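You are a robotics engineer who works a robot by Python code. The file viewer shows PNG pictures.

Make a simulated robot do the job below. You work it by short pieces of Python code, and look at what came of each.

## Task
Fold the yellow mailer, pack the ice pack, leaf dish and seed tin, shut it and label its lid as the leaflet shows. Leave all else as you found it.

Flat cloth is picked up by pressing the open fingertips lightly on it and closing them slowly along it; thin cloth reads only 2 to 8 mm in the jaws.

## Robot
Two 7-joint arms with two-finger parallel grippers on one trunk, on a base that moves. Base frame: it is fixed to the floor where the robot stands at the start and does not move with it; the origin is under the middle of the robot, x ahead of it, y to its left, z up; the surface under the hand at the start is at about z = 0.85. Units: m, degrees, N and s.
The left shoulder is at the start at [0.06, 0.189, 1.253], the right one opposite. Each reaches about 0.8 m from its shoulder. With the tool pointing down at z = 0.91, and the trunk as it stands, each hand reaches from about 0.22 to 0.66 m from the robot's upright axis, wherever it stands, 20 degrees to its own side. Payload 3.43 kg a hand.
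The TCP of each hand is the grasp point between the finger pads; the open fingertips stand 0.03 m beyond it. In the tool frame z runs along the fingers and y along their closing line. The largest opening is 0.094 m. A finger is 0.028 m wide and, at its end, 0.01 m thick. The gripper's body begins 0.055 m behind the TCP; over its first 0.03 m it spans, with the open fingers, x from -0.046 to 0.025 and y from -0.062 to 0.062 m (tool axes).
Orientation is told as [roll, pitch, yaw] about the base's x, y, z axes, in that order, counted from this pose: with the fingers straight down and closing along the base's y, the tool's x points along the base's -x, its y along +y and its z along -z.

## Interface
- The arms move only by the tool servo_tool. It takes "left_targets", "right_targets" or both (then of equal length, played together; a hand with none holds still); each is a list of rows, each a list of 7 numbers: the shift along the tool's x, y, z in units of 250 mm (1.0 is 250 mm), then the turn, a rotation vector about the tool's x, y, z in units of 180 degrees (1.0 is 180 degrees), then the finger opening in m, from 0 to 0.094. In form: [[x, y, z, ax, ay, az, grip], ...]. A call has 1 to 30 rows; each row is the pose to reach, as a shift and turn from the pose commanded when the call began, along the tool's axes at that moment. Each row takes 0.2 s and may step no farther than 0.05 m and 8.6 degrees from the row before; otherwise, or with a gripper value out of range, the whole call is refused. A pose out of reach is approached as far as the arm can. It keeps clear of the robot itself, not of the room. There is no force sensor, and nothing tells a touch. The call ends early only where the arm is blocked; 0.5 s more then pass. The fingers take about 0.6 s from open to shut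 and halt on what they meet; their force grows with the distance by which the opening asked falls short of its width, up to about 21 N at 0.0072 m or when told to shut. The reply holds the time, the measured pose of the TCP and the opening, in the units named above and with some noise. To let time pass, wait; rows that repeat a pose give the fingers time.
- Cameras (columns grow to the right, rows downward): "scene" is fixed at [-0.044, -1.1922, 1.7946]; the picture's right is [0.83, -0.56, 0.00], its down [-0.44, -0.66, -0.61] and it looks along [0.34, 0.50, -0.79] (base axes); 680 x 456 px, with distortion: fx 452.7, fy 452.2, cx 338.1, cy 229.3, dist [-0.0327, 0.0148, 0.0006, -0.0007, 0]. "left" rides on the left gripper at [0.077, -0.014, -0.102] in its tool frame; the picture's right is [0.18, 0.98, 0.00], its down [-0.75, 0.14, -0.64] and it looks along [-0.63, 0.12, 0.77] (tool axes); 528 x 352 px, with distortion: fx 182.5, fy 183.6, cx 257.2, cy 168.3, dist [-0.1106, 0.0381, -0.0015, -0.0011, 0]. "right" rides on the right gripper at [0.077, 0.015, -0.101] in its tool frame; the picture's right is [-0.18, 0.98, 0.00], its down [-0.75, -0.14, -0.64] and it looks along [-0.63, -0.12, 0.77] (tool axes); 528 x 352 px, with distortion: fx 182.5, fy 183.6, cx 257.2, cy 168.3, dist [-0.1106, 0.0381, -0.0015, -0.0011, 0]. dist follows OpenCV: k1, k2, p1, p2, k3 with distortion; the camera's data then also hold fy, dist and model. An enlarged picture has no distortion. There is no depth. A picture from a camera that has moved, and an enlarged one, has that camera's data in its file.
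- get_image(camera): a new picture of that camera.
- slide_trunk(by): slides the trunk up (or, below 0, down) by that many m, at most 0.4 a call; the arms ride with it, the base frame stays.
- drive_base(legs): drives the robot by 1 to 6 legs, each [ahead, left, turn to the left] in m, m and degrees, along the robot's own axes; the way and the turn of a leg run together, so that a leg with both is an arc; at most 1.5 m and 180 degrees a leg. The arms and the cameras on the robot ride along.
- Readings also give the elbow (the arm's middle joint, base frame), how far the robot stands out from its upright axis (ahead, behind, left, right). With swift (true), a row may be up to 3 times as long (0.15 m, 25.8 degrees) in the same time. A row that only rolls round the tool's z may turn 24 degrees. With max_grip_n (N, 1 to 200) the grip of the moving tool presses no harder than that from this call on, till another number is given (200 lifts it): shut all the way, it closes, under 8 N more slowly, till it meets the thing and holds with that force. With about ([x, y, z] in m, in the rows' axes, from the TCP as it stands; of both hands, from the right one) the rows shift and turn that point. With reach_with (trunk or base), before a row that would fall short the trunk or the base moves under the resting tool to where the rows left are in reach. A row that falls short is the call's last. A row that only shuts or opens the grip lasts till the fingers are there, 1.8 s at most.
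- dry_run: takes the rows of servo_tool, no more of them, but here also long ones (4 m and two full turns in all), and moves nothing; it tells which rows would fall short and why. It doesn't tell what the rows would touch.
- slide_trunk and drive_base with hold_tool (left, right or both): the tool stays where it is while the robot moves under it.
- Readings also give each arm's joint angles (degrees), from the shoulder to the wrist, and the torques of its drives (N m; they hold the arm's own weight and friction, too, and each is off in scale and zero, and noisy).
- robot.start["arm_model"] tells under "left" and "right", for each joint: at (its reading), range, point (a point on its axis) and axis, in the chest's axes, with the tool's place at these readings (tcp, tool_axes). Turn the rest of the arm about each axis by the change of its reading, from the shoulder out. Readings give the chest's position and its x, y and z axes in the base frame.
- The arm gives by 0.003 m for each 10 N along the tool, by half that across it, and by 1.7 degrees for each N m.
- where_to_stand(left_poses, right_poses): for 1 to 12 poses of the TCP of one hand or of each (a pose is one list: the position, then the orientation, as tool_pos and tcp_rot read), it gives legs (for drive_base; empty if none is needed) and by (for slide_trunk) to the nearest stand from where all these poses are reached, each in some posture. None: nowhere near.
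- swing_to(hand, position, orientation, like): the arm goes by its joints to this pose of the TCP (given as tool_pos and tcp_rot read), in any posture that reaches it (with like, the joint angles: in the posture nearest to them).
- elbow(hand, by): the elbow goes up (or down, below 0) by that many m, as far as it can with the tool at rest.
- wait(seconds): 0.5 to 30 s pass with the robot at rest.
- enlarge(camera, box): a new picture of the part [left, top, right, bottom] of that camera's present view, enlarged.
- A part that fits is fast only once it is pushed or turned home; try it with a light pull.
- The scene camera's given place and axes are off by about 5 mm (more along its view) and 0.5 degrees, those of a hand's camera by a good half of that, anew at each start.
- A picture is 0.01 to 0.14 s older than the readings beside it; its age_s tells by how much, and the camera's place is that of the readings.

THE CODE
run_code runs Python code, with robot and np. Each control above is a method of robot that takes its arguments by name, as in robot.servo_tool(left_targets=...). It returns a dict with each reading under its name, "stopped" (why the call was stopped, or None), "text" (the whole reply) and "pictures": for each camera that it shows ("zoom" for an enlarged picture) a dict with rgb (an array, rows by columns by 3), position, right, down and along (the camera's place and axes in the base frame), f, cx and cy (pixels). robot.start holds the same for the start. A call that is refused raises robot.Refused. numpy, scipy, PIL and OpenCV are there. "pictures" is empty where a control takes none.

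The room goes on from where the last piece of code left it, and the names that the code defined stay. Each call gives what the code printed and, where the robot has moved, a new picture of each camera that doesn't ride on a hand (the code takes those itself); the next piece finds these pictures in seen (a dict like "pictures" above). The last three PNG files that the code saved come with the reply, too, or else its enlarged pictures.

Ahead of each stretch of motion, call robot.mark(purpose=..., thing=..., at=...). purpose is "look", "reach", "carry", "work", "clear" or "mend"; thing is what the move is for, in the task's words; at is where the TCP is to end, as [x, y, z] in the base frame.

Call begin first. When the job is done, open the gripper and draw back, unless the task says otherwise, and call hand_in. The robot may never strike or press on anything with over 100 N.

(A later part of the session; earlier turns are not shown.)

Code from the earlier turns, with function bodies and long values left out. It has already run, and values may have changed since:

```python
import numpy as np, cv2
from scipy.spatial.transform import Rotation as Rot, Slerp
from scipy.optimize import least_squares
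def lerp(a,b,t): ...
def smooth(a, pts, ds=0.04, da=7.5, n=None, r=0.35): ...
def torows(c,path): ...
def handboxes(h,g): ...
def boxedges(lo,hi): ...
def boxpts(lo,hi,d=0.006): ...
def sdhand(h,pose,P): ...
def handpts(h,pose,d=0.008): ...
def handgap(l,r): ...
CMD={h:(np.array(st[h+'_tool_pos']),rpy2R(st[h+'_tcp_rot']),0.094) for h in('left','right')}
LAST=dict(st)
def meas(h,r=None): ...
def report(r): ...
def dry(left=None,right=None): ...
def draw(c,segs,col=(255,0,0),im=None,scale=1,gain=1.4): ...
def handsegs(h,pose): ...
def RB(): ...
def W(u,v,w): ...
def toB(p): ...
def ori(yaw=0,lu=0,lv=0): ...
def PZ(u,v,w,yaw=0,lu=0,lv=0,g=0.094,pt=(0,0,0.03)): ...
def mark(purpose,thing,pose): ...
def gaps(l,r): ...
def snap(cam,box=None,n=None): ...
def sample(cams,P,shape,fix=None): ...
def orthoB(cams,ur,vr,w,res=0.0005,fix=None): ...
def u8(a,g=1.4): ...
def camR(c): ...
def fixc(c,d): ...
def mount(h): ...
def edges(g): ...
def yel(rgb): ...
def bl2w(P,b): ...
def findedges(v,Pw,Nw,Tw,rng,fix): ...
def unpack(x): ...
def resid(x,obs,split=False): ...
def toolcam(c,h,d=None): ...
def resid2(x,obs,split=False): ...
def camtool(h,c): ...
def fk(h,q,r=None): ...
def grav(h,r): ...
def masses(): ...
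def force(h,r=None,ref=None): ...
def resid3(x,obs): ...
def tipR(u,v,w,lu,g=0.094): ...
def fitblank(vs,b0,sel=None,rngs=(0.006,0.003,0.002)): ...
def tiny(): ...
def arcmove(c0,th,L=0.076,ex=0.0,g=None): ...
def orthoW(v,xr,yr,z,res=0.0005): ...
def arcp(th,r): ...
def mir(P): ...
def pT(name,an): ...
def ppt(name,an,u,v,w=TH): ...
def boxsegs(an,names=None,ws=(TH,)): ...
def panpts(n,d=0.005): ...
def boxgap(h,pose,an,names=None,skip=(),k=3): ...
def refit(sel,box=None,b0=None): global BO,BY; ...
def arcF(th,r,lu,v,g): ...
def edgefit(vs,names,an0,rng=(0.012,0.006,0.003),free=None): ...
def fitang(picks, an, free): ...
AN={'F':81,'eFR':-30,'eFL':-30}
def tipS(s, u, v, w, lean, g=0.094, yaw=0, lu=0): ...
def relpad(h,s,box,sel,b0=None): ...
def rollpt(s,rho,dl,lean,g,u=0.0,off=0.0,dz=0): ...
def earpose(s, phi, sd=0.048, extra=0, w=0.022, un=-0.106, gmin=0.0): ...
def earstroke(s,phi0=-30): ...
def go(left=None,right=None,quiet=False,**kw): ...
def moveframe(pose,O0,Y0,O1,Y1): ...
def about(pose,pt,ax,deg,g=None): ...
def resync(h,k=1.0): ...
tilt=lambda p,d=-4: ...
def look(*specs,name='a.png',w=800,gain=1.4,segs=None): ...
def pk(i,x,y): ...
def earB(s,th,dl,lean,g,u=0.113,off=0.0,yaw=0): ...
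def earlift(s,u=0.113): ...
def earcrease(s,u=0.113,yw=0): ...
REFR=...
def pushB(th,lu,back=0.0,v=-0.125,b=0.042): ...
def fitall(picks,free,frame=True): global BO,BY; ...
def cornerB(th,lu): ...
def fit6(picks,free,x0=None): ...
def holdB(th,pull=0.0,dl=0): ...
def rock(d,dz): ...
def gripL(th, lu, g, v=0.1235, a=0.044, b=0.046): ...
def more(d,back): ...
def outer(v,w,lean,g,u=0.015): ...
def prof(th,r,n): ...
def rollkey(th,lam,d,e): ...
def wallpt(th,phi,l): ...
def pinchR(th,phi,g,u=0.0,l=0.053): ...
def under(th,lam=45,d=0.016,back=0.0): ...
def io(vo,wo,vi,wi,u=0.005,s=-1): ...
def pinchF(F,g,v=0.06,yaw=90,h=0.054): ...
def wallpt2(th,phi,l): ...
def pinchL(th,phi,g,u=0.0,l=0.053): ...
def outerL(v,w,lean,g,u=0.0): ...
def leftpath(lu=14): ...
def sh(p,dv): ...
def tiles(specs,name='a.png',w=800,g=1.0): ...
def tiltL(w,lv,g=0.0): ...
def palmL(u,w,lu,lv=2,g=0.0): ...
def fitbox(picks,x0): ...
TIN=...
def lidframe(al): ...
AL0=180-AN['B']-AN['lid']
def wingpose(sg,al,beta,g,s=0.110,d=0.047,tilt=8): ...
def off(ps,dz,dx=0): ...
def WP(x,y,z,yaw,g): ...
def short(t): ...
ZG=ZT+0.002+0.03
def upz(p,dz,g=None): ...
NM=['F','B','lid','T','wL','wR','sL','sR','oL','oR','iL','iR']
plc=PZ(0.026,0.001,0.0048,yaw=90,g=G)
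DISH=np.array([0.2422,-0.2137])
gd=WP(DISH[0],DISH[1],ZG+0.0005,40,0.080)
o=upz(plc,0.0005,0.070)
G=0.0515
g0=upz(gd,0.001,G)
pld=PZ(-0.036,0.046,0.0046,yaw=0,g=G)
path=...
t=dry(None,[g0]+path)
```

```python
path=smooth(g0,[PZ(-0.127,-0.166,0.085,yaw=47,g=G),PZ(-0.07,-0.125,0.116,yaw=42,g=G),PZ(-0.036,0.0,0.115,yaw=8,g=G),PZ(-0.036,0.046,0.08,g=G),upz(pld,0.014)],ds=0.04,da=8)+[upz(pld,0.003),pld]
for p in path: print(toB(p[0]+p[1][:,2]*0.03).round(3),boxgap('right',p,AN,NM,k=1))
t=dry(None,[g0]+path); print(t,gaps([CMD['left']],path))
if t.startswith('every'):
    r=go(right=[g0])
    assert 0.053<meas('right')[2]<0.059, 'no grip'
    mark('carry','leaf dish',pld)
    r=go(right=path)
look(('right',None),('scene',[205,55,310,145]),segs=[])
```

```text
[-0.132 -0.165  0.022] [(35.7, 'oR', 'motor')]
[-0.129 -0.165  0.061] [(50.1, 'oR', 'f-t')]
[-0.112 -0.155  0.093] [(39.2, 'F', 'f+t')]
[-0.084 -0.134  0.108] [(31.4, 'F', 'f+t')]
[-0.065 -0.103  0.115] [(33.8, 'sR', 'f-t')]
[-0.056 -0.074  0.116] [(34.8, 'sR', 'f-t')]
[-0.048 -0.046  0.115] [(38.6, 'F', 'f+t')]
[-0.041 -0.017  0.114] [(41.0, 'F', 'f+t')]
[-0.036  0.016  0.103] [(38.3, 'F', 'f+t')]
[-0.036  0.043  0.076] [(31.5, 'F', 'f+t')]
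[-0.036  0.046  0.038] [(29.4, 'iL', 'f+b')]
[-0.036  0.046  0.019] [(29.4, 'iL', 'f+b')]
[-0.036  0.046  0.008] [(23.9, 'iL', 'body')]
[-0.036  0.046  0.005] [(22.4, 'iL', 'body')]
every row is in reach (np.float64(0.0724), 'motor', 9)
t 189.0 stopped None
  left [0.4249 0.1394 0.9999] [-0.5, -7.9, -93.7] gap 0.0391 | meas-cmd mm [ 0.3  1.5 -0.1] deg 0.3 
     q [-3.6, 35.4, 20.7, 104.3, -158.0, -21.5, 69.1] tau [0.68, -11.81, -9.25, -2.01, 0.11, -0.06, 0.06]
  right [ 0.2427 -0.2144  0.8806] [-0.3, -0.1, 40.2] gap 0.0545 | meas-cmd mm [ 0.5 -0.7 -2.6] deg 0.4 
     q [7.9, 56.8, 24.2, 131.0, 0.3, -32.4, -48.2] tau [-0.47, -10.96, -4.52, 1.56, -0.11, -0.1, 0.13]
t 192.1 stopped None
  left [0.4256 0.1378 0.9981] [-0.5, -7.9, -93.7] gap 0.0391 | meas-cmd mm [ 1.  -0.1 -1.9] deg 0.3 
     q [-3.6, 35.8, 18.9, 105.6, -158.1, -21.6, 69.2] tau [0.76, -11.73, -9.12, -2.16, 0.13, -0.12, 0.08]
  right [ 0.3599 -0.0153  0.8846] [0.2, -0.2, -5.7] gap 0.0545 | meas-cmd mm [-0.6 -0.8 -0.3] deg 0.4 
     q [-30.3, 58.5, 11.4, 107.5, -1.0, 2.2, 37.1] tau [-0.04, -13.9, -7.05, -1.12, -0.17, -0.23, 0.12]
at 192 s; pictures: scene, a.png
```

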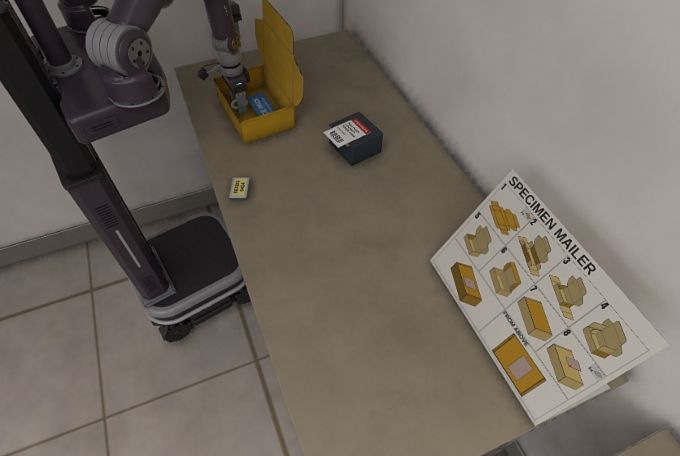

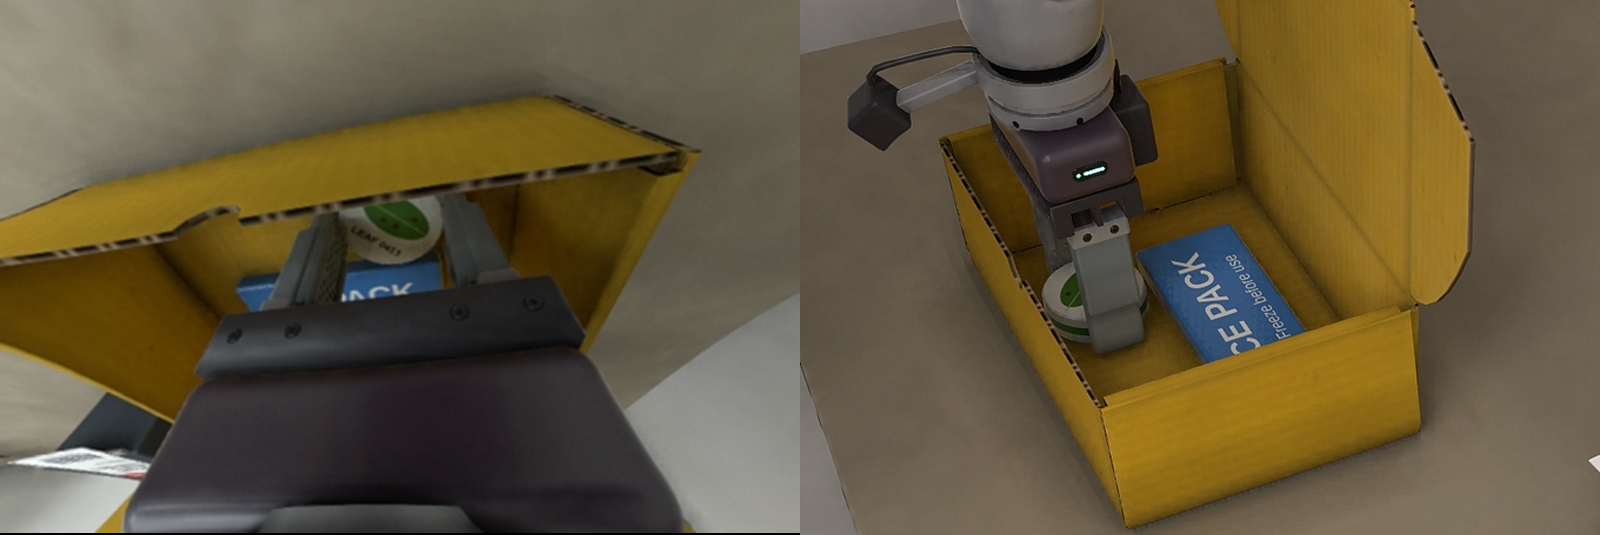

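```python
gt=WP(TIN[0],TIN[1],ZG+0.002,TIN[2],0.094)
o=upz(pld,0.0003,0.068)
path=[o]+smooth(o,[PZ(-0.035,0.044,0.07,g=0.07),PZ(-0.032,0.0,0.113,g=0.08),PZ(-0.04,-0.17,0.113,yaw=-5,g=0.094),WP(0.262,-0.325,0.935,-26,0.094),upz(gt,0.03),upz(gt,0.014)],ds=0.042,da=8)+[upz(gt,0.004),gt]
for p in path: print(p[0].round(3),toB(p[0]+p[1][:,2]*0.03).round(3),boxgap('right',p,AN,NM,k=1))
G=0.069; g0=upz(gt,0,G); plt_=PZ(-0.033,-0.046,0.0046,g=G)
back=smooth(g0,[upz(g0,0.025),WP(0.262,-0.325,0.94,-26,G),PZ(-0.04,-0.215,0.116,yaw=-6,g=G),PZ(-0.033,-0.075,0.114,g=G),PZ(-0.033,-0.046,0.085,g=G),upz(plt_,0.014)],ds=0.04,da=8)+[upz(plt_,0.003),plt_]
for p in back: print(p[0].round(3),toB(p[0]+p[1][:,2]*0.03).round(3),boxgap('right',p,AN,NM,k=1))
print(dry(None,path)); print(dry(None,path[::2]+[gt]+back))
```

```text
[ 0.36  -0.014  0.885] [-0.036  0.046  0.005] [(21.1, 'iL', 'f+b')]
[ 0.361 -0.015  0.906] [-0.036  0.045  0.026] [(21.4, 'iL', 'f+b')]
[ 0.361 -0.02   0.947] [-0.035  0.041  0.067] [(27.8, 'iL', 'f+b')]
[ 0.36  -0.046  0.979] [-0.033  0.015  0.099] [(40.7, 'F', 'f-t')]
[ 0.356 -0.085  0.992] [-0.033 -0.024  0.111] [(47.8, 'F', 'f-t')]
[ 0.35  -0.126  0.993] [-0.035 -0.066  0.113] [(31.8, 'sR', 'f-t')]
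[ 0.344 -0.167  0.993] [-0.037 -0.107  0.113] [(41.3, 'sR', 'f-t')]
[ 0.335 -0.208  0.991] [-0.041 -0.149  0.111] [(32.4, 'sR', 'f+t')]
[ 0.32  -0.245  0.981] [-0.052 -0.188  0.101] [(20.5, 'sR', 'f+t')]
[ 0.299 -0.276  0.965] [-0.07  -0.221  0.084] [(36.4, 'oR', 'f+t')]
[ 0.275 -0.306  0.946] [-0.09  -0.253  0.066] [(64.2, 'oR', 'f+b')]
[ 0.246 -0.329  0.929] [-0.118 -0.279  0.049] [(93.1, 'oR', 'f+b')]
[ 0.208 -0.339  0.915] [-0.154 -0.293  0.035] [(118.8, 'oR', 'f+b')]
[ 0.201 -0.341  0.898] [-0.161 -0.295  0.017] [(124.0, 'oR', 'f+b')]
[ 0.201 -0.341  0.888] [-0.161 -0.295  0.007] [(124.0, 'oR', 'f+b')]
[ 0.201 -0.341  0.884] [-0.161 -0.295  0.003] [(124.0, 'oR', 'f+b')]
[ 0.202 -0.341  0.903] [-0.16  -0.295  0.023] [(135.9, 'oR', 'f+b')]
[ 0.233 -0.333  0.925] [-0.13  -0.284  0.045] [(114.0, 'oR', 'f+b')]
[ 0.265 -0.321  0.944] [-0.099 -0.268  0.063] [(92.5, 'oR', 'f+b')]
[ 0.292 -0.302  0.965] [-0.074 -0.247  0.085] [(74.8, 'oR', 'f+t')]
[ 0.317 -0.28   0.985] [-0.052 -0.223  0.105] [(56.7, 'oR', 'f+t')]
[ 0.333 -0.246  0.995] [-0.04  -0.187  0.115] [(37.4, 'sR', 'f+t')]
[ 0.34  -0.207  0.995] [-0.037 -0.148  0.115] [(34.0, 'sR', 'f+t')]
[ 0.346 -0.169  0.995] [-0.035 -0.109  0.114] [(37.8, 'sR', 'f-t')]
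[ 0.351 -0.131  0.988] [-0.033 -0.07   0.108] [(26.5, 'sR', 'f-t')]
[ 0.354 -0.108  0.958] [-0.033 -0.047  0.077] [(24.2, 'iR', 'f-t')]
[ 0.354 -0.106  0.919] [-0.033 -0.046  0.038] [(20.6, 'iR', 'f-b')]
[ 0.354 -0.106  0.899] [-0.033 -0.046  0.019] [(20.6, 'iR', 'f-b')]
[ 0.354 -0.106  0.888] [-0.033 -0.046  0.008] [(20.6, 'iR', 'f-b')]
[ 0.354 -0.106  0.885] [-0.033 -0.046  0.005] [(20.6, 'iR', 'f-b')]
every row is in reach
every row is in reach
at 192 s; pictures: scene
```

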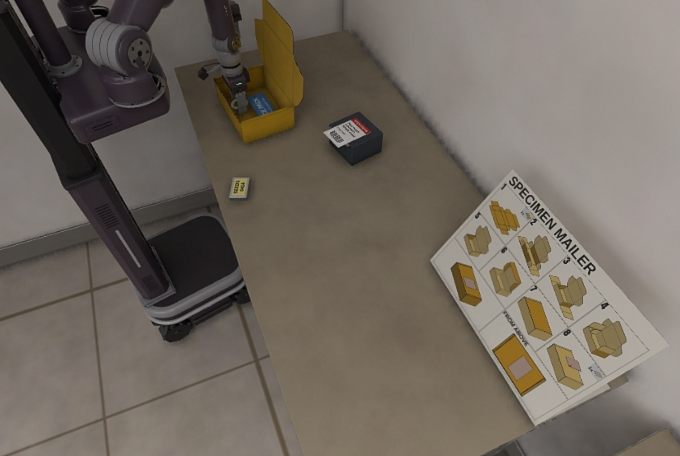

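```python
mark('clear','leaf dish',path[2]); r=go(right=path[:1],quiet=True)
mark('reach','seed tin',gt); r=go(right=path[1:])
look(('right',None),('scene',[195,80,330,205]),segs=[])
```

```text
t 197.0 stopped None
  left [0.4249 0.1366 0.9993] [-0.5, -7.9, -93.7] gap 0.0391 | meas-cmd mm [ 0.3 -1.3 -0.7] deg 0.3 
     q [-3.6, 35.9, 18.8, 105.5, -158.1, -21.7, 69.3] tau [0.72, -11.67, -9.11, -2.15, 0.12, -0.06, 0.1]
  right [ 0.201  -0.3406  0.8826] [0.1, -0.1, -33.8] gap 0.0914 | meas-cmd mm [-0.1  0.2 -1.1] deg 0.2 
     q [47.5, 50.3, 29.6, 124.3, -0.5, -24.3, -13.4] tau [-0.25, -10.72, -4.91, 1.29, -0.07, -0.22, 0.09]
at 197 s; pictures: scene, a.png
```

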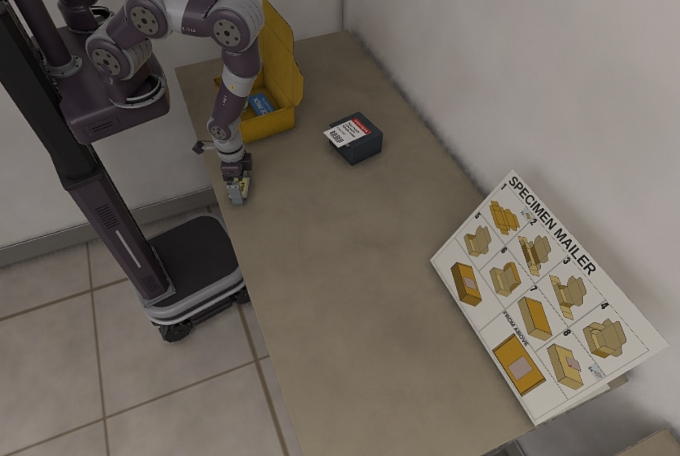

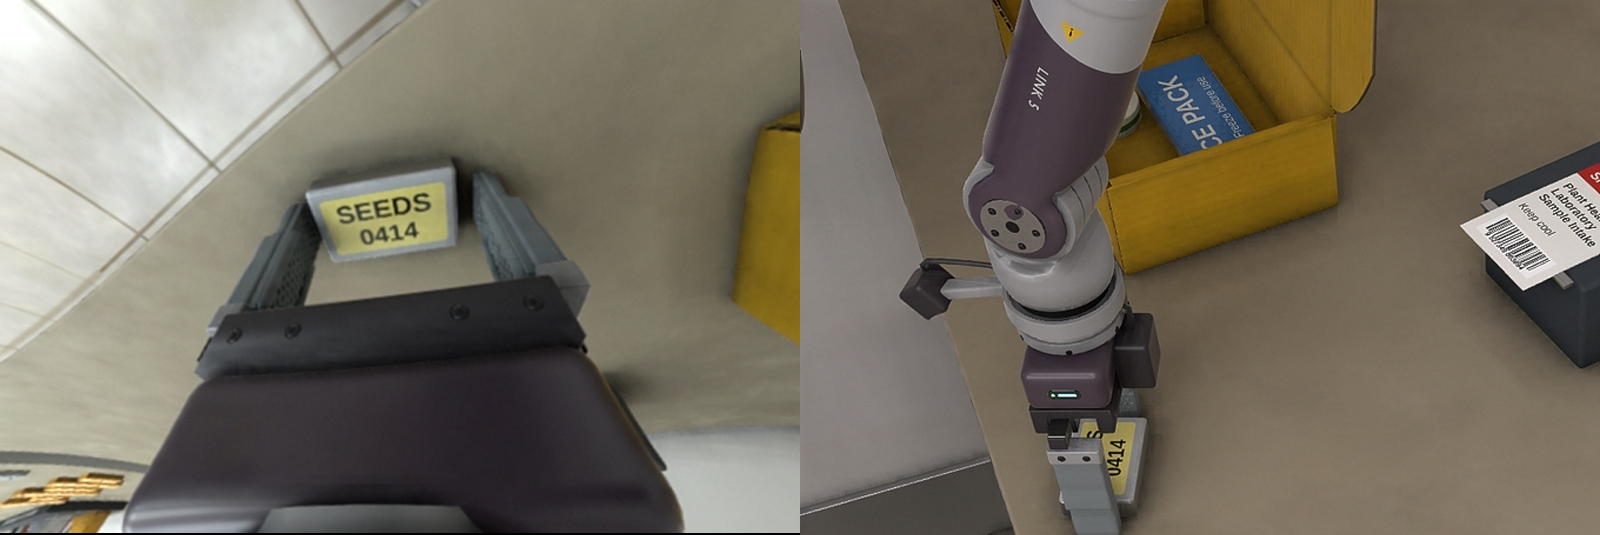

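```python
G=0.0685; g0=(gt[0]-gt[1][:,1]*0.003,gt[1],G); plt_=PZ(-0.034,-0.046,0.0058,g=G)
back=smooth(g0,[upz(g0,0.025),WP(0.262,-0.325,0.94,-26,G),PZ(-0.04,-0.215,0.116,yaw=-6,g=G),PZ(-0.034,-0.072,0.114,g=G),PZ(-0.034,-0.046,0.085,g=G),upz(plt_,0.014)],ds=0.04,da=8)+[upz(plt_,0.003),plt_]
t=dry(None,[g0]+back); print(t)
if t.startswith('every'):
    r=go(right=[g0,g0])
    assert 0.070<meas('right')[2]<0.080, 'no grip'
    mark('carry','seed tin',plt_)
    r=go(right=back)
look(('right',None),('scene',[205,55,310,145]),segs=[])
```

```text
every row is in reach
t 197.5 stopped None
  left [0.4248 0.1366 0.9994] [-0.5, -7.9, -93.7] gap 0.0391 | meas-cmd mm [ 0.2 -1.3 -0.6] deg 0.3 
     q [-3.6, 35.9, 18.8, 105.5, -158.1, -21.7, 69.3] tau [0.69, -11.85, -9.27, -1.98, 0.12, -0.11, 0.1]
  right [ 0.1996 -0.3438  0.8819] [0.1, 0.0, -33.9] gap 0.0744 | meas-cmd mm [ 0.2 -0.5 -1.8] deg 0.1 
     q [48.4, 50.3, 29.4, 124.2, -0.5, -24.0, -14.2] tau [-0.31, -10.78, -5.17, 1.16, 0.0, -0.07, 0.03]
t 201.0 stopped None
  left [0.4236 0.138  0.9985] [-0.4, -7.9, -93.8] gap 0.0391 | meas-cmd mm [-1.   0.1 -1.5] deg 0.2 
     q [-3.6, 36.9, 15.8, 107.4, -158.2, -21.7, 69.3] tau [0.6, -12.36, -9.15, -1.82, 0.15, -0.1, 0.06]
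  right [ 0.3522 -0.1058  0.8916] [0.0, -0.5, -5.8] gap 0.0743 | meas-cmd mm [-0.7  0.4  5.5] deg 0.5 
     q [-16.0, 48.9, 24.0, 110.3, 3.5, -3.7, 18.3] tau [-0.65, -7.56, -4.37, -1.39, -0.08, -0.29, 0.1]
at 201 s; pictures: scene, a.png
```

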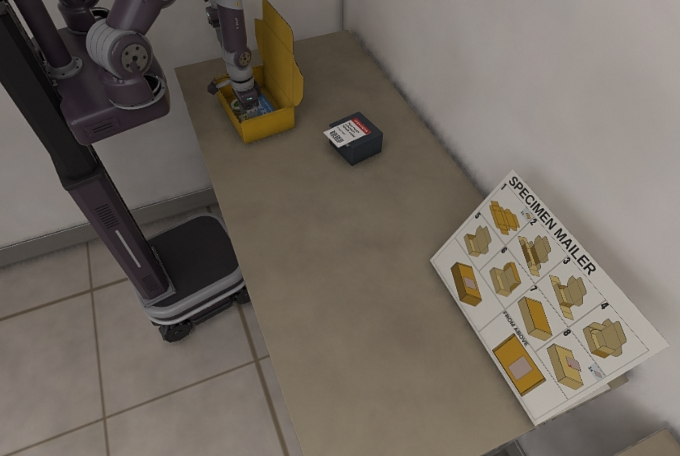

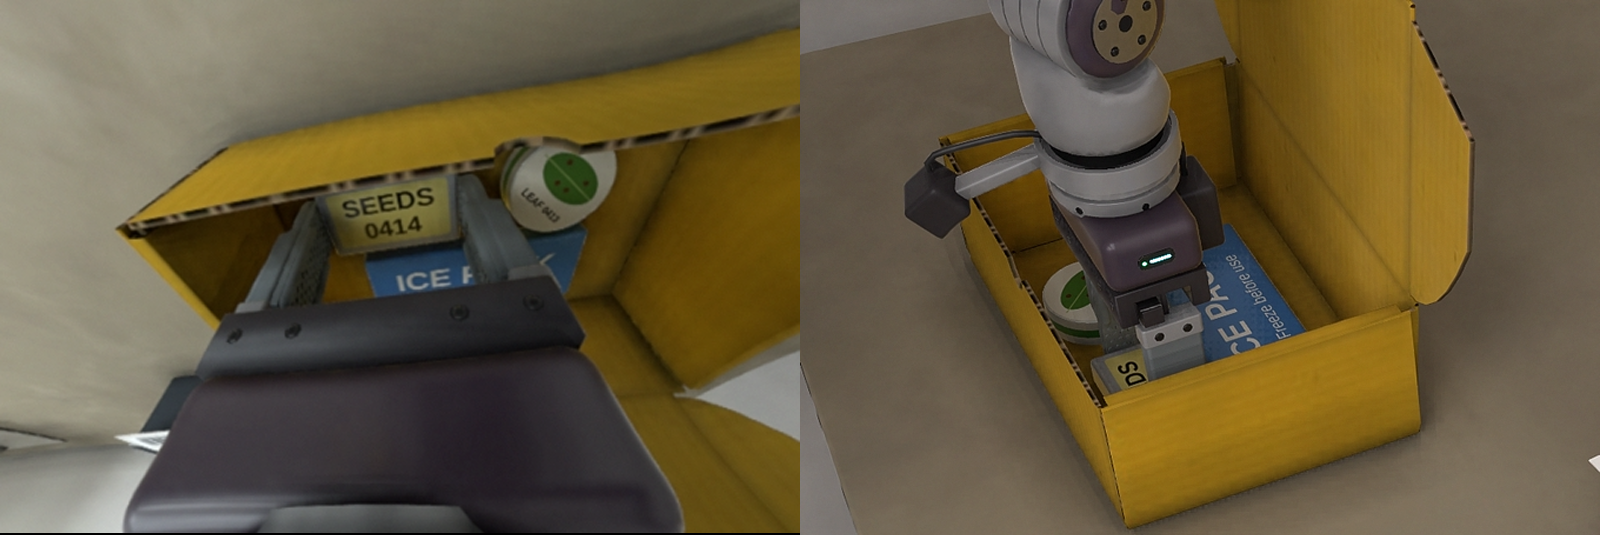

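```python
print(force('right',ref=REFR))
def rect(cu,cv,du,dv,w): 
    c=[W(cu+a*du/2,cv+b*dv/2,w) for a,b in ((-1,-1),(-1,1),(1,1),(1,-1))]; return [(c[i],c[(i+1)%4]) for i in range(4)]
sg=rect(0.0243,0.001,0.057,0.137,0.0155)+rect(-0.0345,-0.046,0.047,0.075,0.0155)
look(('right',[190,90,410,220]),('scene',[232,92,276,122]),segs=sg)
```

```text
[-0.9 -3.2 19. ]
at 201 s; pictures: a.png
```

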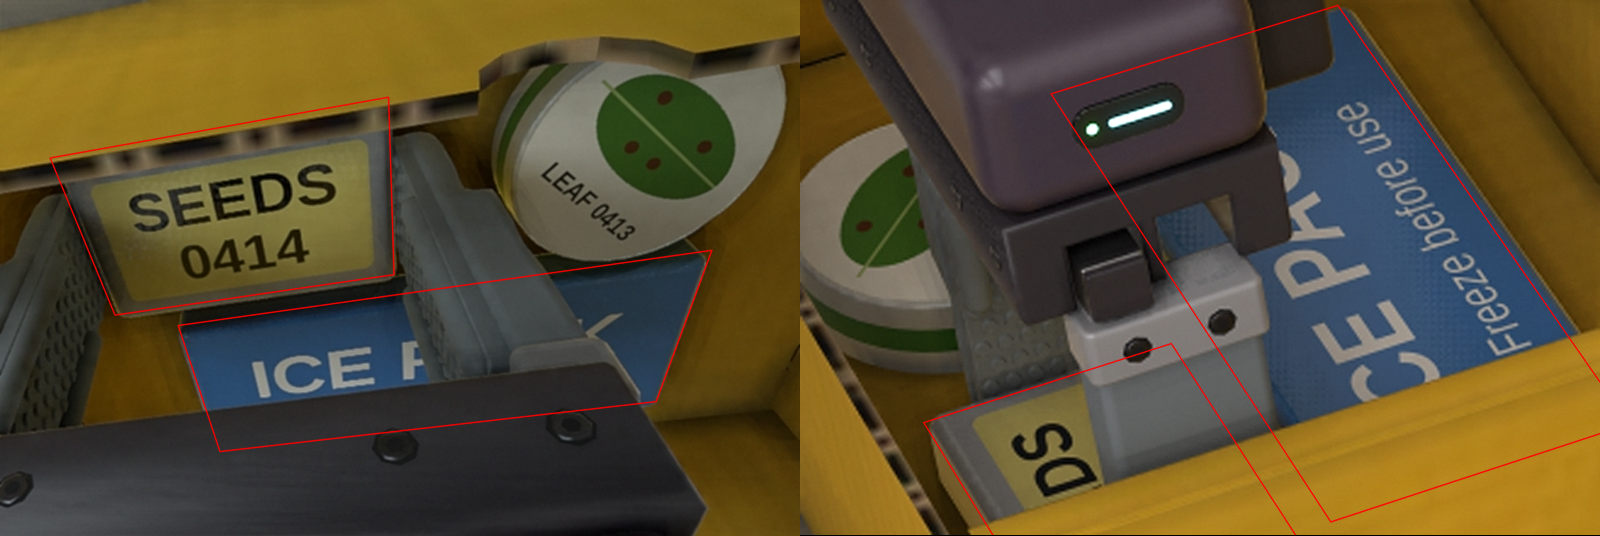

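```python
RNG={h:np.array(robot.start['arm_model'][h]['range']) for h in ('left','right')}
print(RNG['right'].tolist())
RD=dict(LAST)
def ik(h,pose,q0,wlim=0.02):
    lo,hi=RNG[h].T; mid=(lo+hi)/2; half=(hi-lo)/2
    def f(q):
        p,R,_,_=fk(h,q,RD); e=np.r_[(p-pose[0])*1000,np.degrees(Rot.from_matrix(R@pose[1].T).as_rotvec())*3]
        return np.r_[e,wlim*10*((q-mid)/half)**4,0.002*(q-q0)]
    s=least_squares(f,np.clip(q0,lo+.1,hi-.1),bounds=(lo,hi),max_nfev=60); return s.x,np.linalg.norm(s.fun[:6])
def wingseq(sg,alend=55,t0=8,t1=4):
    ps=[wingpose(sg,AL0,0,0.04,s=0.155,tilt=t0),wingpose(sg,AL0,0,0.04,tilt=t0)]+[wingpose(sg,AL0,b,0,tilt=t0) for b in (30,60,92)]
    for k in np.linspace(0,1,7)[1:]: ps.append(wingpose(sg,AL0+(alend-AL0)*k,92,0,tilt=t0+(t1-t0)*k))
    return ps
Q0={'left':np.array([-10,50,10,80,20,35,-90.]),'right':np.array([10,50,10,80,-20,35,-90.])}
for dz in (0,0.08,0.15):
  for dx in (0,0.05):
    for sg,h in ((1,'left'),(-1,'right')):
        q=Q0[h].copy(); q[6]=-90*sg; out=[]
        for p in off(wingseq(sg),dz,dx):
            q,e=ik(h,p,q); out.append((q,e))
        print(dz,dx,h,'err',np.round([e for q,e in out]).astype(int),'\n    ',out[0][0].round(),out[4][0].round(),out[7][0].round(),out[-1][0].round())
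```

```text
[[-129.0, 129.0], [-18.0, 155.0], [-26.0, 95.0], [2.0, 147.0], [-164.0, 164.0], [-115.0, 55.0], [-172.0, 172.0]]
0 0 left err [3 0 0 0 0 0 0 0 0 0 0] 
     [ -9.  50. -12.  92.  10.  55. -92.] [-21.  37.   4. 103.  -2.  33.  19.] [-27.   6.  48. 102. -58.   9.  79.] [ -35.   -8.   77.  100. -141.   30.  171.]
0 0 right err [15 11  6  9 20 12  0  0  0  3 11] 
     [  13.   44.  -12.  104. -164.  -50.   72.] [   3.   39.  -12.  128. -164.  -21.  170.] [  -4.   -5.   54.  112. -112.    4.  123.] [ -13.  -18.   81.  111. -152.   33.  172.]
0 0.05 left err [18  8  0  0  0  0  0  0  0  0  0] 
     [ -8.  55. -12.  82.  10.  55. -92.] [-19.  44.   1.  92.  -1.  40.  16.] [-23.  19.  35. 100. -42.   9.  60.] [ -29.   -7.   81.   86. -139.   22.  162.]
0 0.05 right err [8 0 0 0 0 0 0 0 0 0 0] 
     [ 10.  51. -12.  91.   9.  55. -99.] [ -1.  37.   4. 104.  -1.  33.   9.] [ -3.  28.  11. 127.  30.  -7. -19.] [ -7.  15.  48. 122.  12. -43.   3.]
0.08 0 left err [0 0 0 0 0 0 0 0 0 0 4] 
     [ -9.  52.   2.  84.  11.  47. -94.] [-21.  46.   8. 100.  -3.  23.  20.] [-27.   4.  77.  77. -70.   8.  91.] [ -36.    1.   95.   77. -142.   32.  172.]
0.08 0 right err [ 9  5  0  1 11  0  0  0  0  9 21] 
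     [  12.   54.  -12.  105. -164.  -40.   71.] [   1.   52.  -12.  126. -164.  -10.  171.] [  -4.  -10.   88.   85. -124.    4.  135.] [ -14.   -5.   95.   90. -151.   36.  172.]
0.08 0.05 left err [3 0 0 0 0 0 0 0 0 0 0] 
     [ -8.  66. -12.  75.  10.  55. -93.] [-19.  53.   5.  89.  -2.  31.  17.] [-23.  16.  66.  73. -49.   8.  67.] [ -29.    9.   89.   70. -149.   29.  172.]
0.08 0.05 right err [13 10  5  7 17  9  0  0  0  2 11] 
     [  12.   60.  -12.   90. -164.  -47.   74.] [   2.   56.  -12.  115. -164.  -18.  171.] [  -3.    9.   69.   85. -130.    4.  141.] [ -10.   -1.   95.   79. -155.   32.  172.]
0.15 0 left err [ 0  0  0  0  0  0  0  0  0  2 13] 
     [ -9.  60.   5.  79.  13.  41. -96.] [-21.  56.  10.  95.  -4.  16.  21.] [-27.  14.  89.  58. -90.   8. 112.] [ -37.   22.   95.   60. -140.   35.  172.]
0.15 0 right err [ 4  0  0  0  5  0  0  0  8 19 30] 
     [  12.   64.  -12.  102. -164.  -33.   71.] [  -0.   64.  -12.  121. -164.   -4.  172.] [  -4.    6.   92.   71. -160.   11.  172.] [ -15.   18.   95.   73. -151.   41.  172.]
0.15 0.05 left err [0 0 0 0 0 0 0 0 0 0 3] 
     [ -8.  71.  -1.  64.  10.  52. -94.] [-19.  62.   7.  83.  -2.  25.  17.] [-23.  25.  77.  56. -66.   7.  84.] [ -29.   25.   95.   50. -148.   30.  172.]
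0.15 0.05 right err [ 9  7  1  2 12  0  0  0  0  9 18] 
     [  11.   70.  -12.   87. -164.  -41.   73.] [   1.   67.  -12.  110. -164.  -12.  171.] [  -3.   12.   92.   57. -107.    4.  117.] [ -11.   21.   95.   63. -154.   36.  172.]
at 201 s; pictures: none, as the robot has not moved
```

```python
o=PZ(-0.0345,-0.0465,0.0115,g=0.087)
mark('clear','seed tin',upz(o,0.10))
r=go(right=[o])
r=robot.slide_trunk(by=0.10); print(r['text'][:1500])
```

```text
t 202.2 stopped None
  left [0.4239 0.1379 0.9987] [-0.5, -7.9, -93.7] gap 0.0391 | meas-cmd mm [-0.7  0.  -1.3] deg 0.3 
     q [-3.6, 36.7, 15.9, 107.6, -158.1, -21.6, 69.3] tau [0.61, -11.93, -8.95, -2.1, 0.1, -0.07, 0.06]
  right [ 0.352  -0.1064  0.8903] [0.1, -0.4, -5.8] gap 0.0874 | meas-cmd mm [-0.4  0.2 -1.5] deg 0.4 
     q [-16.0, 48.6, 24.2, 110.5, 3.1, -3.8, 18.7] tau [0.12, -12.46, -6.91, -1.08, -0.11, -0.1, 0.08]
t: 204.0
left_tool_pos: [0.4247, 0.1387, 1.0979]
left_tcp_rot: [-0.5, -7.9, -93.8]
left_finger_gap: 0.0391
left_joint angles: [-3.6, 36.6, 15.3, 108.1, -158.3, -21.8, 69.5]
left_joint torques: [1.11, -11.6, -9.19, -2.09, 0.04, -0.12, 0.14]
left_elbow: [0.2993, 0.1758, 1.5466]
right_tool_pos: [0.3514, -0.1063, 0.991]
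right_tcp_rot: [0.1, -0.4, -5.8]
right_finger_gap: 0.0874
right_joint angles: [-15.9, 47.9, 24.3, 110.8, 3.3, -3.6, 18.4]
right_joint torques: [-0.17, -12.45, -7.3, -0.61, 0.02, -0.22, 0.02]
right_elbow: [0.3318, -0.1122, 1.4691]
trunk travel left (down, up): [-0.922, 0.068]
robot x, y, heading: [-0.0023, -0.0011, 0.1]
stands out: [0.477, 0.23, 0.259, 0.269]
chest position: [0.0032, 0.0003, 1.3466]
chest axes: [[1.0, 0.0, -0.0021], [0.0, 1.0, -0.0002], [0.0021, 0.0002, 1.0]]
at 204 s; pictures: scene
```

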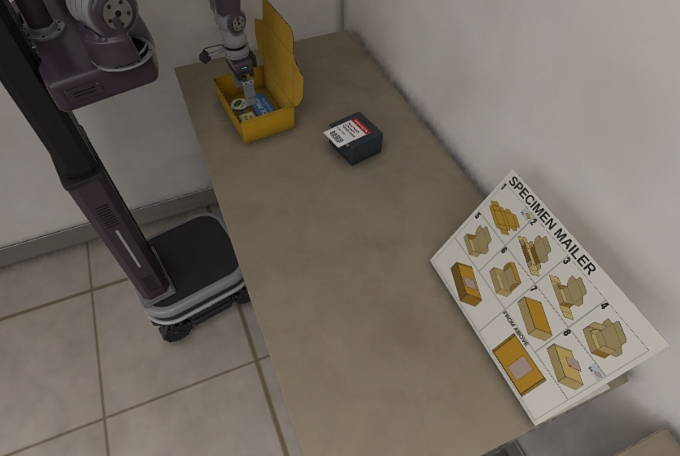

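```python
LAST=r; RD=dict(r)
for h in CMD: CMD[h]=upz(CMD[h],0.10)
for h in CMD: print(h,((meas(h)[0]-CMD[h][0])*1000).round(1))
look(('scene',[205,45,325,145]),('scene',[235,0,315,67]),('left',None),('right',None),segs=boxsegs(AN,['base','oR','B','F','oL','lid','T','wR','wL']))
```

```text
left [ 0.1  0.8 -2.1]
right [-1.   0.3 -0.8]
at 204 s; pictures: a.png
```

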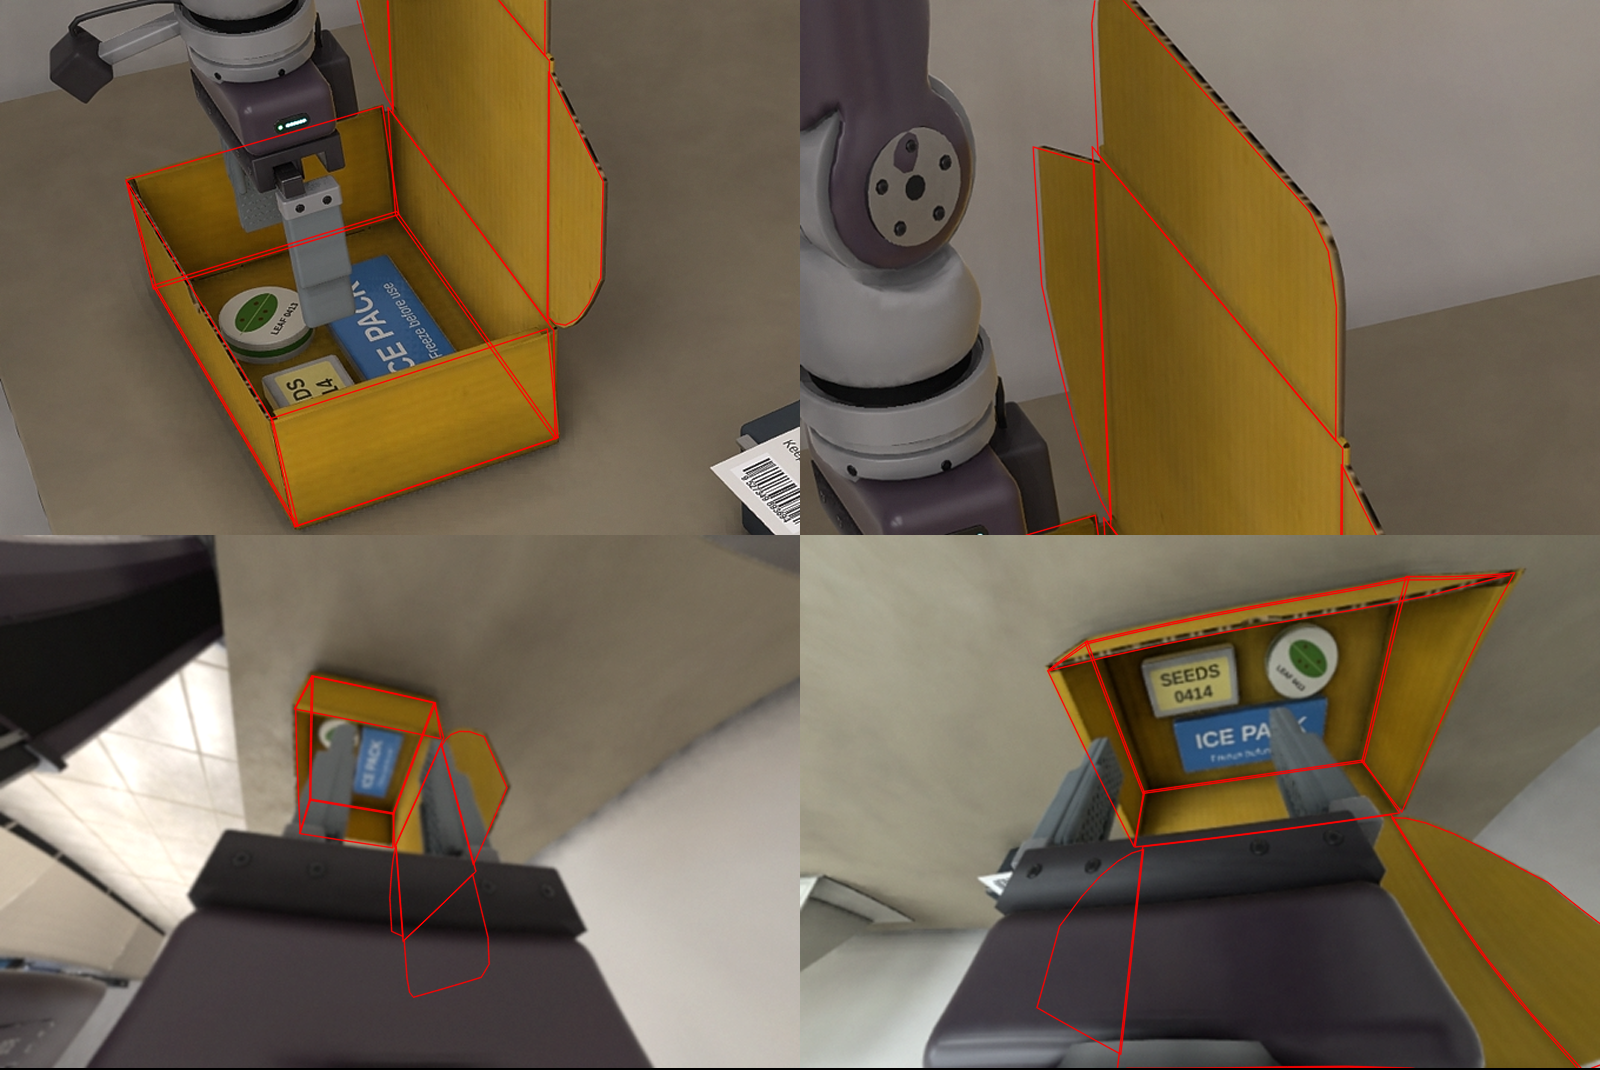

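```python
TW=10; SW=0.113; DW=0.049
def wp(sg,be,g,s=SW,d=DW,al=None): return wingpose(sg,AL0 if al is None else al,be,g,s=s,d=d,tilt=TW)
def fold(sg): return [wp(sg,b,0) for b in np.linspace(0,112,15)]
apR=smooth(CMD['right'],[PZ(0.01,-0.11,0.19,yaw=45,g=0.06),wp(-1,0,0.05,s=0.168,d=DW+0.008),wp(-1,0,0.04)],da=8.2)
apL=smooth(CMD['left'],[wp(1,0,0.05,s=0.172,d=DW+0.01),wp(1,0,0.04)],da=8.2)
for h,ap_,sg in (('right',apR,-1),('left',apL,1)):
    print(h,len(ap_),dry(**{h:ap_+fold(sg)[::2]}))
    for p in ap_: print('  ',toB(p[0]+p[1][:,2]*0.03).round(3),boxgap(h,p,AN,['lid','T','wL','wR'],k=1))
```

```text
right 14 every row is in reach
   [-0.031 -0.052  0.118] [(80.1, 'lid', 'motor')]
   [-0.023 -0.063  0.131] [(71.4, 'lid', 'motor')]
   [-0.016 -0.073  0.145] [(63.5, 'lid', 'motor')]
   [-0.008 -0.084  0.158] [(56.6, 'T', 'motor')]
   [-0.    -0.095  0.171] [(50.2, 'T', 'motor')]
   [ 0.01  -0.105  0.183] [(42.6, 'T', 'motor')]
   [ 0.022 -0.116  0.194] [(33.6, 'T', 'motor')]
   [ 0.035 -0.126  0.204] [(20.8, 'wR', 'f-b')]
   [ 0.051 -0.136  0.214] [(8.1, 'wR', 'f-t')]
   [ 0.066 -0.146  0.223] [(1.9, 'wR', 'f-t')]
   [ 0.081 -0.157  0.231] [(14.4, 'wR', 'f-t')]
   [ 0.096 -0.166  0.235] [(27.0, 'wR', 'f-t')]
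   [ 0.1   -0.166  0.209] [(20.2, 'wR', 'f+t')]
   [ 0.098 -0.164  0.19 ] [(18.5, 'wR', 'f+t')]
left 5 left hand would fall short: row 10, 11, 12, 13 (row 10: joint 5 at its end (1 is at the shoulder); short by 0.003 m and 3.0 degrees; another posture of the arm reaches the last pose; with reach_with the robot looks for a place from which the rows are in reach)
   [0.029 0.195 0.225] [(43.0, 'wL', 'f+t')]
   [0.062 0.186 0.236] [(25.7, 'wL', 'f+t')]
   [0.095 0.175 0.241] [(32.2, 'wL', 'f+t')]
   [0.1   0.167 0.208] [(20.0, 'wL', 'f+t')]
   [0.098 0.164 0.19 ] [(18.5, 'wL', 'f-t')]
at 204 s; pictures: scene
```

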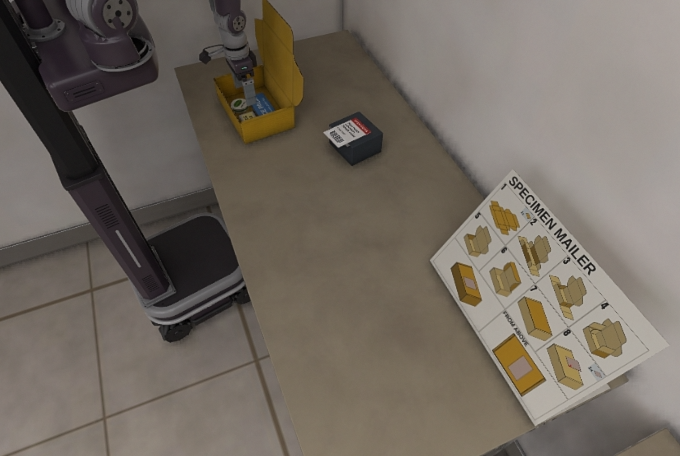

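```python
def pushpose(sg,al,be,s=0.112,d=0.046,lean=32,back=0.0,lu=0):
    H,es,en=lidframe(al); ev=np.array([0,sg,0.]); b=np.radians(be); ed=ev*np.cos(b)+en*np.sin(b); no=ev*np.sin(b)-en*np.cos(b)
    c=H+ev*0.1145+es*s+ed*d+no*(0.0015+back)
    # leading edge of the shut fingers; while the flap stands out, its near corner touches first
    return PZ(*c,lu=lu,lv=-sg*lean,g=0.0,pt=(0,-sg*0.010,0.03))
def seqW(sg,bmax=114):
    f=[wp(sg,b,0) for b in np.linspace(0,bmax,16)]
    rel=smooth(f[-1],[wp(sg,100,0.03,s=SW+0.012,d=DW+0.008),PZ(0.032,sg*0.145,0.235,lu=10,lv=-sg*14,g=0.03),PZ(0.045,sg*0.185,0.222,lu=2,lv=-sg*29,g=0.0),pushpose(sg,AL0,58,back=0.018)],da=8.2)
    low=[pushpose(sg,al,be) for al,be in [(AL0,72),(AL0-2,86),(AL0-7,95),(78,96),(66,96),(54,95),(45,94)]]
    return f,rel,low
for TW in (18,22,26):
    SW=0.112; DW=0.046
    apR=smooth(CMD['right'],[PZ(0.02,-0.145,0.235,yaw=52,lv=12,g=0.06),wp(-1,0,0.05,s=0.162,d=DW+0.022),wp(-1,0,0.04)],da=8.2)
    apL=smooth(CMD['left'],[wp(1,0,0.05,s=0.162,d=DW+0.026),wp(1,0,0.04)],da=8.2)
    for h,ap_,sg in (('right',apR,-1),('left',apL,1)):
        f,rel,low=seqW(sg)
        print(TW,h,len(ap_),len(rel),short(dry(**{h:ap_[-1::-2][::-1]+f[1::2]+rel[-1::-2][::-1]+low})))
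```

```text
18 right 14 9 ok
18 left 5 9 left hand would fall short: row 9, 10, 11 (row 9: the arm can't take that pose from this posture; short by 0.004 m and 3.0 degrees; another posture of the arm reaches the
22 right 14 9 ok
22 left 5 9 ok
26 right 14 9 ok
26 left 5 9 ok
at 204 s; pictures: scene
```

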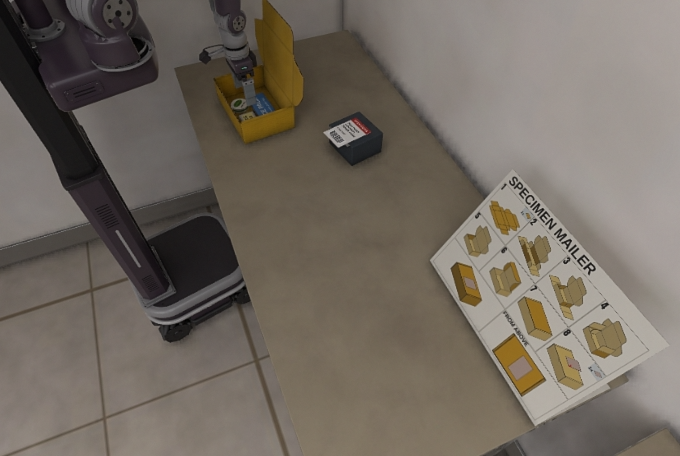

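```python
TW=25; SW=0.112; DW=0.045
apR=smooth(CMD['right'],[PZ(0.018,-0.145,0.236,yaw=54,lv=12,g=0.06),wp(-1,0,0.05,s=0.160,d=DW+0.022),wp(-1,0,0.04)],da=8.2)
apL=smooth(CMD['left'],[wp(1,0,0.05,s=0.160,d=DW+0.026),wp(1,0,0.04)],da=8.2)
NL=['lid','T','wL','wR','sL','sR']
for h,ap_ in (('right',apR),('left',apL)):
    for p in ap_: print(h,toB(p[0]+p[1][:,2]*0.03).round(3),boxgap(h,p,AN,NL,k=1))
for b in (90,100,105,110,114):
    A=dict(AN); A['wL']=A['wR']=b; print(b,gaps([wp(1,b,0)],[wp(-1,b,0)]),boxgap('left',wp(1,b,0),A,['lid','T'],k=1))
f,rel,low=seqW(1,106)
for p in rel:
    A=dict(AN); A['wL']=A['wR']=52; print('rel',toB(p[0]+p[1][:,2]*0.03).round(3),round(p[2],3),boxgap('left',p,A,NL,k=2))
for p,(al,be) in zip(low,[(AL0,72),(AL0-2,86),(AL0-7,95),(78,96),(66,96),(54,95),(45,94)]):
    A=dict(AN); A['wL']=A['wR']=be; A['lid']=180-AN['B']-al; print('low',al,be,toB(p[0]+p[1][:,2]*0.03).round(3),boxgap('left',p,A,NL,k=3))
```

```text
right [-0.031 -0.053  0.12 ] [(39.6, 'sR', 'f-t')]
right [-0.023 -0.067  0.137] [(53.8, 'sR', 'f-t')]
right [-0.016 -0.081  0.155] [(66.5, 'T', 'motor')]
right [-0.008 -0.094  0.172] [(60.3, 'T', 'motor')]
right [-0.001 -0.108  0.189] [(55.1, 'T', 'motor')]
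right [ 0.007 -0.121  0.206] [(51.5, 'wR', 'f-b')]
right [ 0.016 -0.134  0.219] [(42.6, 'wR', 'f-t')]
right [ 0.027 -0.145  0.23 ] [(32.8, 'wR', 'f-t')]
right [ 0.042 -0.154  0.236] [(25.1, 'wR', 'f-t')]
right [ 0.059 -0.162  0.236] [(21.2, 'wR', 'f-t')]
right [ 0.076 -0.17   0.237] [(23.3, 'wR', 'f-t')]
right [ 0.093 -0.176  0.234] [(26.8, 'wR', 'f-t')]
right [ 0.1   -0.17   0.208] [(20.4, 'wR', 'f-t')]
right [ 0.098 -0.164  0.19 ] [(18.5, 'wR', 'f+t')]
left [0.028 0.197 0.223] [(42.9, 'wL', 'f+t')]
left [0.061 0.192 0.229] [(23.5, 'wL', 'f+t')]
left [0.093 0.185 0.232] [(28.3, 'wL', 'f+t')]
left [0.099 0.171 0.206] [(20.1, 'wL', 'f+t')]
left [0.098 0.164 0.19 ] [(18.5, 'wL', 'f+t')]
90 (np.float64(0.129), 'body', 0) [(34.8, 'lid', 'f+t')]
100 (np.float64(0.0757), 'j6', 0) [(32.6, 'lid', 'f-t')]
105 (np.float64(0.0426), 'j6', 0) [(31.0, 'lid', 'f-t')]
110 (np.float64(0.011), 'j6', 0) [(29.3, 'lid', 'f-t')]
114 (np.float64(-0.0034), 'j6', 0) [(27.6, 'lid', 'f-t')]
rel [0.049 0.103 0.2  ] 0.014 [(17.6, 'wL', 'f+t'), (31.8, 'lid', 'f-t')]
rel [0.044 0.113 0.212] 0.029 [(6.9, 'wL', 'f+t'), (38.2, 'lid', 'f-t')]
rel [0.039 0.127 0.222] 0.03 [(9.3, 'wL', 'f+t'), (46.1, 'lid', 'f-t')]
rel [0.035 0.142 0.23 ] 0.028 [(17.9, 'wL', 'f+t'), (52.7, 'lid', 'f-t')]
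rel [0.037 0.159 0.23 ] 0.019 [(20.7, 'wL', 'f+t'), (56.8, 'lid', 'f-t')]
rel [0.043 0.177 0.224] 0.006 [(20.4, 'wL', 'f-t'), (65.9, 'lid', 'f-t')]
rel [0.06  0.172 0.2  ] 0.0 [(6.3, 'wL', 'f-t'), (53.7, 'lid', 'f-t')]
rel [0.069 0.164 0.187] 0.0 [(5.2, 'wL', 'f-t'), (42.1, 'lid', 'f-t')]
low 95.3 72 [0.055 0.139 0.188] [(-1.1, 'wL', 'f-t'), (31.5, 'lid', 'f-t'), (40.6, 'T', 'body')]
low 93.3 86 [0.048 0.128 0.187] [(0.4, 'wL', 'f-t'), (30.5, 'lid', 'f-t'), (32.2, 'T', 'body')]
low 88.3 95 [0.038 0.12  0.183] [(0.2, 'wL', 'f-t'), (21.4, 'T', 'body'), (30.3, 'lid', 'f-b')]
low 78 96 [0.019 0.12  0.173] [(0.4, 'wL', 'f-t'), (12.7, 'T', 'body'), (25.9, 'lid', 'f-b')]
low 66 96 [0.    0.12  0.156] [(-0.3, 'wL', 'f-t'), (12.6, 'T', 'body'), (20.9, 'lid', 'f-b')]
low 54 95 [-0.015  0.12   0.136] [(-0.1, 'wL', 'f-t'), (13.4, 'T', 'body'), (17.7, 'lid', 'f-b')]
low 45 94 [-0.024  0.121  0.119] [(0.3, 'wL', 'f-t'), (14.3, 'T', 'body'), (16.5, 'lid', 'f-b')]
at 204 s; pictures: none, as the robot has not moved
```

```python
pl=smooth(CMD['left'],[wp(1,0,0.05,s=0.162,d=DW+0.026),wp(1,0,0.04)],n=len(apR))
print(dry(pl,apR))
mark('reach','yellow mailer: lid side flaps',apR[-1])
r=go(pl,apR)
look(('scene',[225,0,345,115]),('left',None),('right',None),segs=boxsegs(AN,['lid','T','wR','wL']))
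```

```text
every row is in reach
t 208.3 stopped None
  left [0.51   0.1005 1.0662] [-5.9, -25.0, -93.7] gap 0.0405 | meas-cmd mm [ 0.2 -0.4 -1.5] deg 0.3 
     q [-0.3, 58.7, 8.5, 79.3, -145.4, -46.9, 58.5] tau [0.72, -14.84, -10.5, -2.83, 0.32, -0.39, 0.08]
  right [ 0.4722 -0.2487  1.0669] [5.6, -24.8, 81.9] gap 0.0407 | meas-cmd mm [-1.1  0.9 -0.8] deg 0.3 
     q [19.5, 67.1, -16.0, 102.8, -144.8, -42.8, 47.8] tau [-0.29, -15.59, -8.4, -2.64, 0.19, -0.56, 0.07]
at 208 s; pictures: scene, a.png
```

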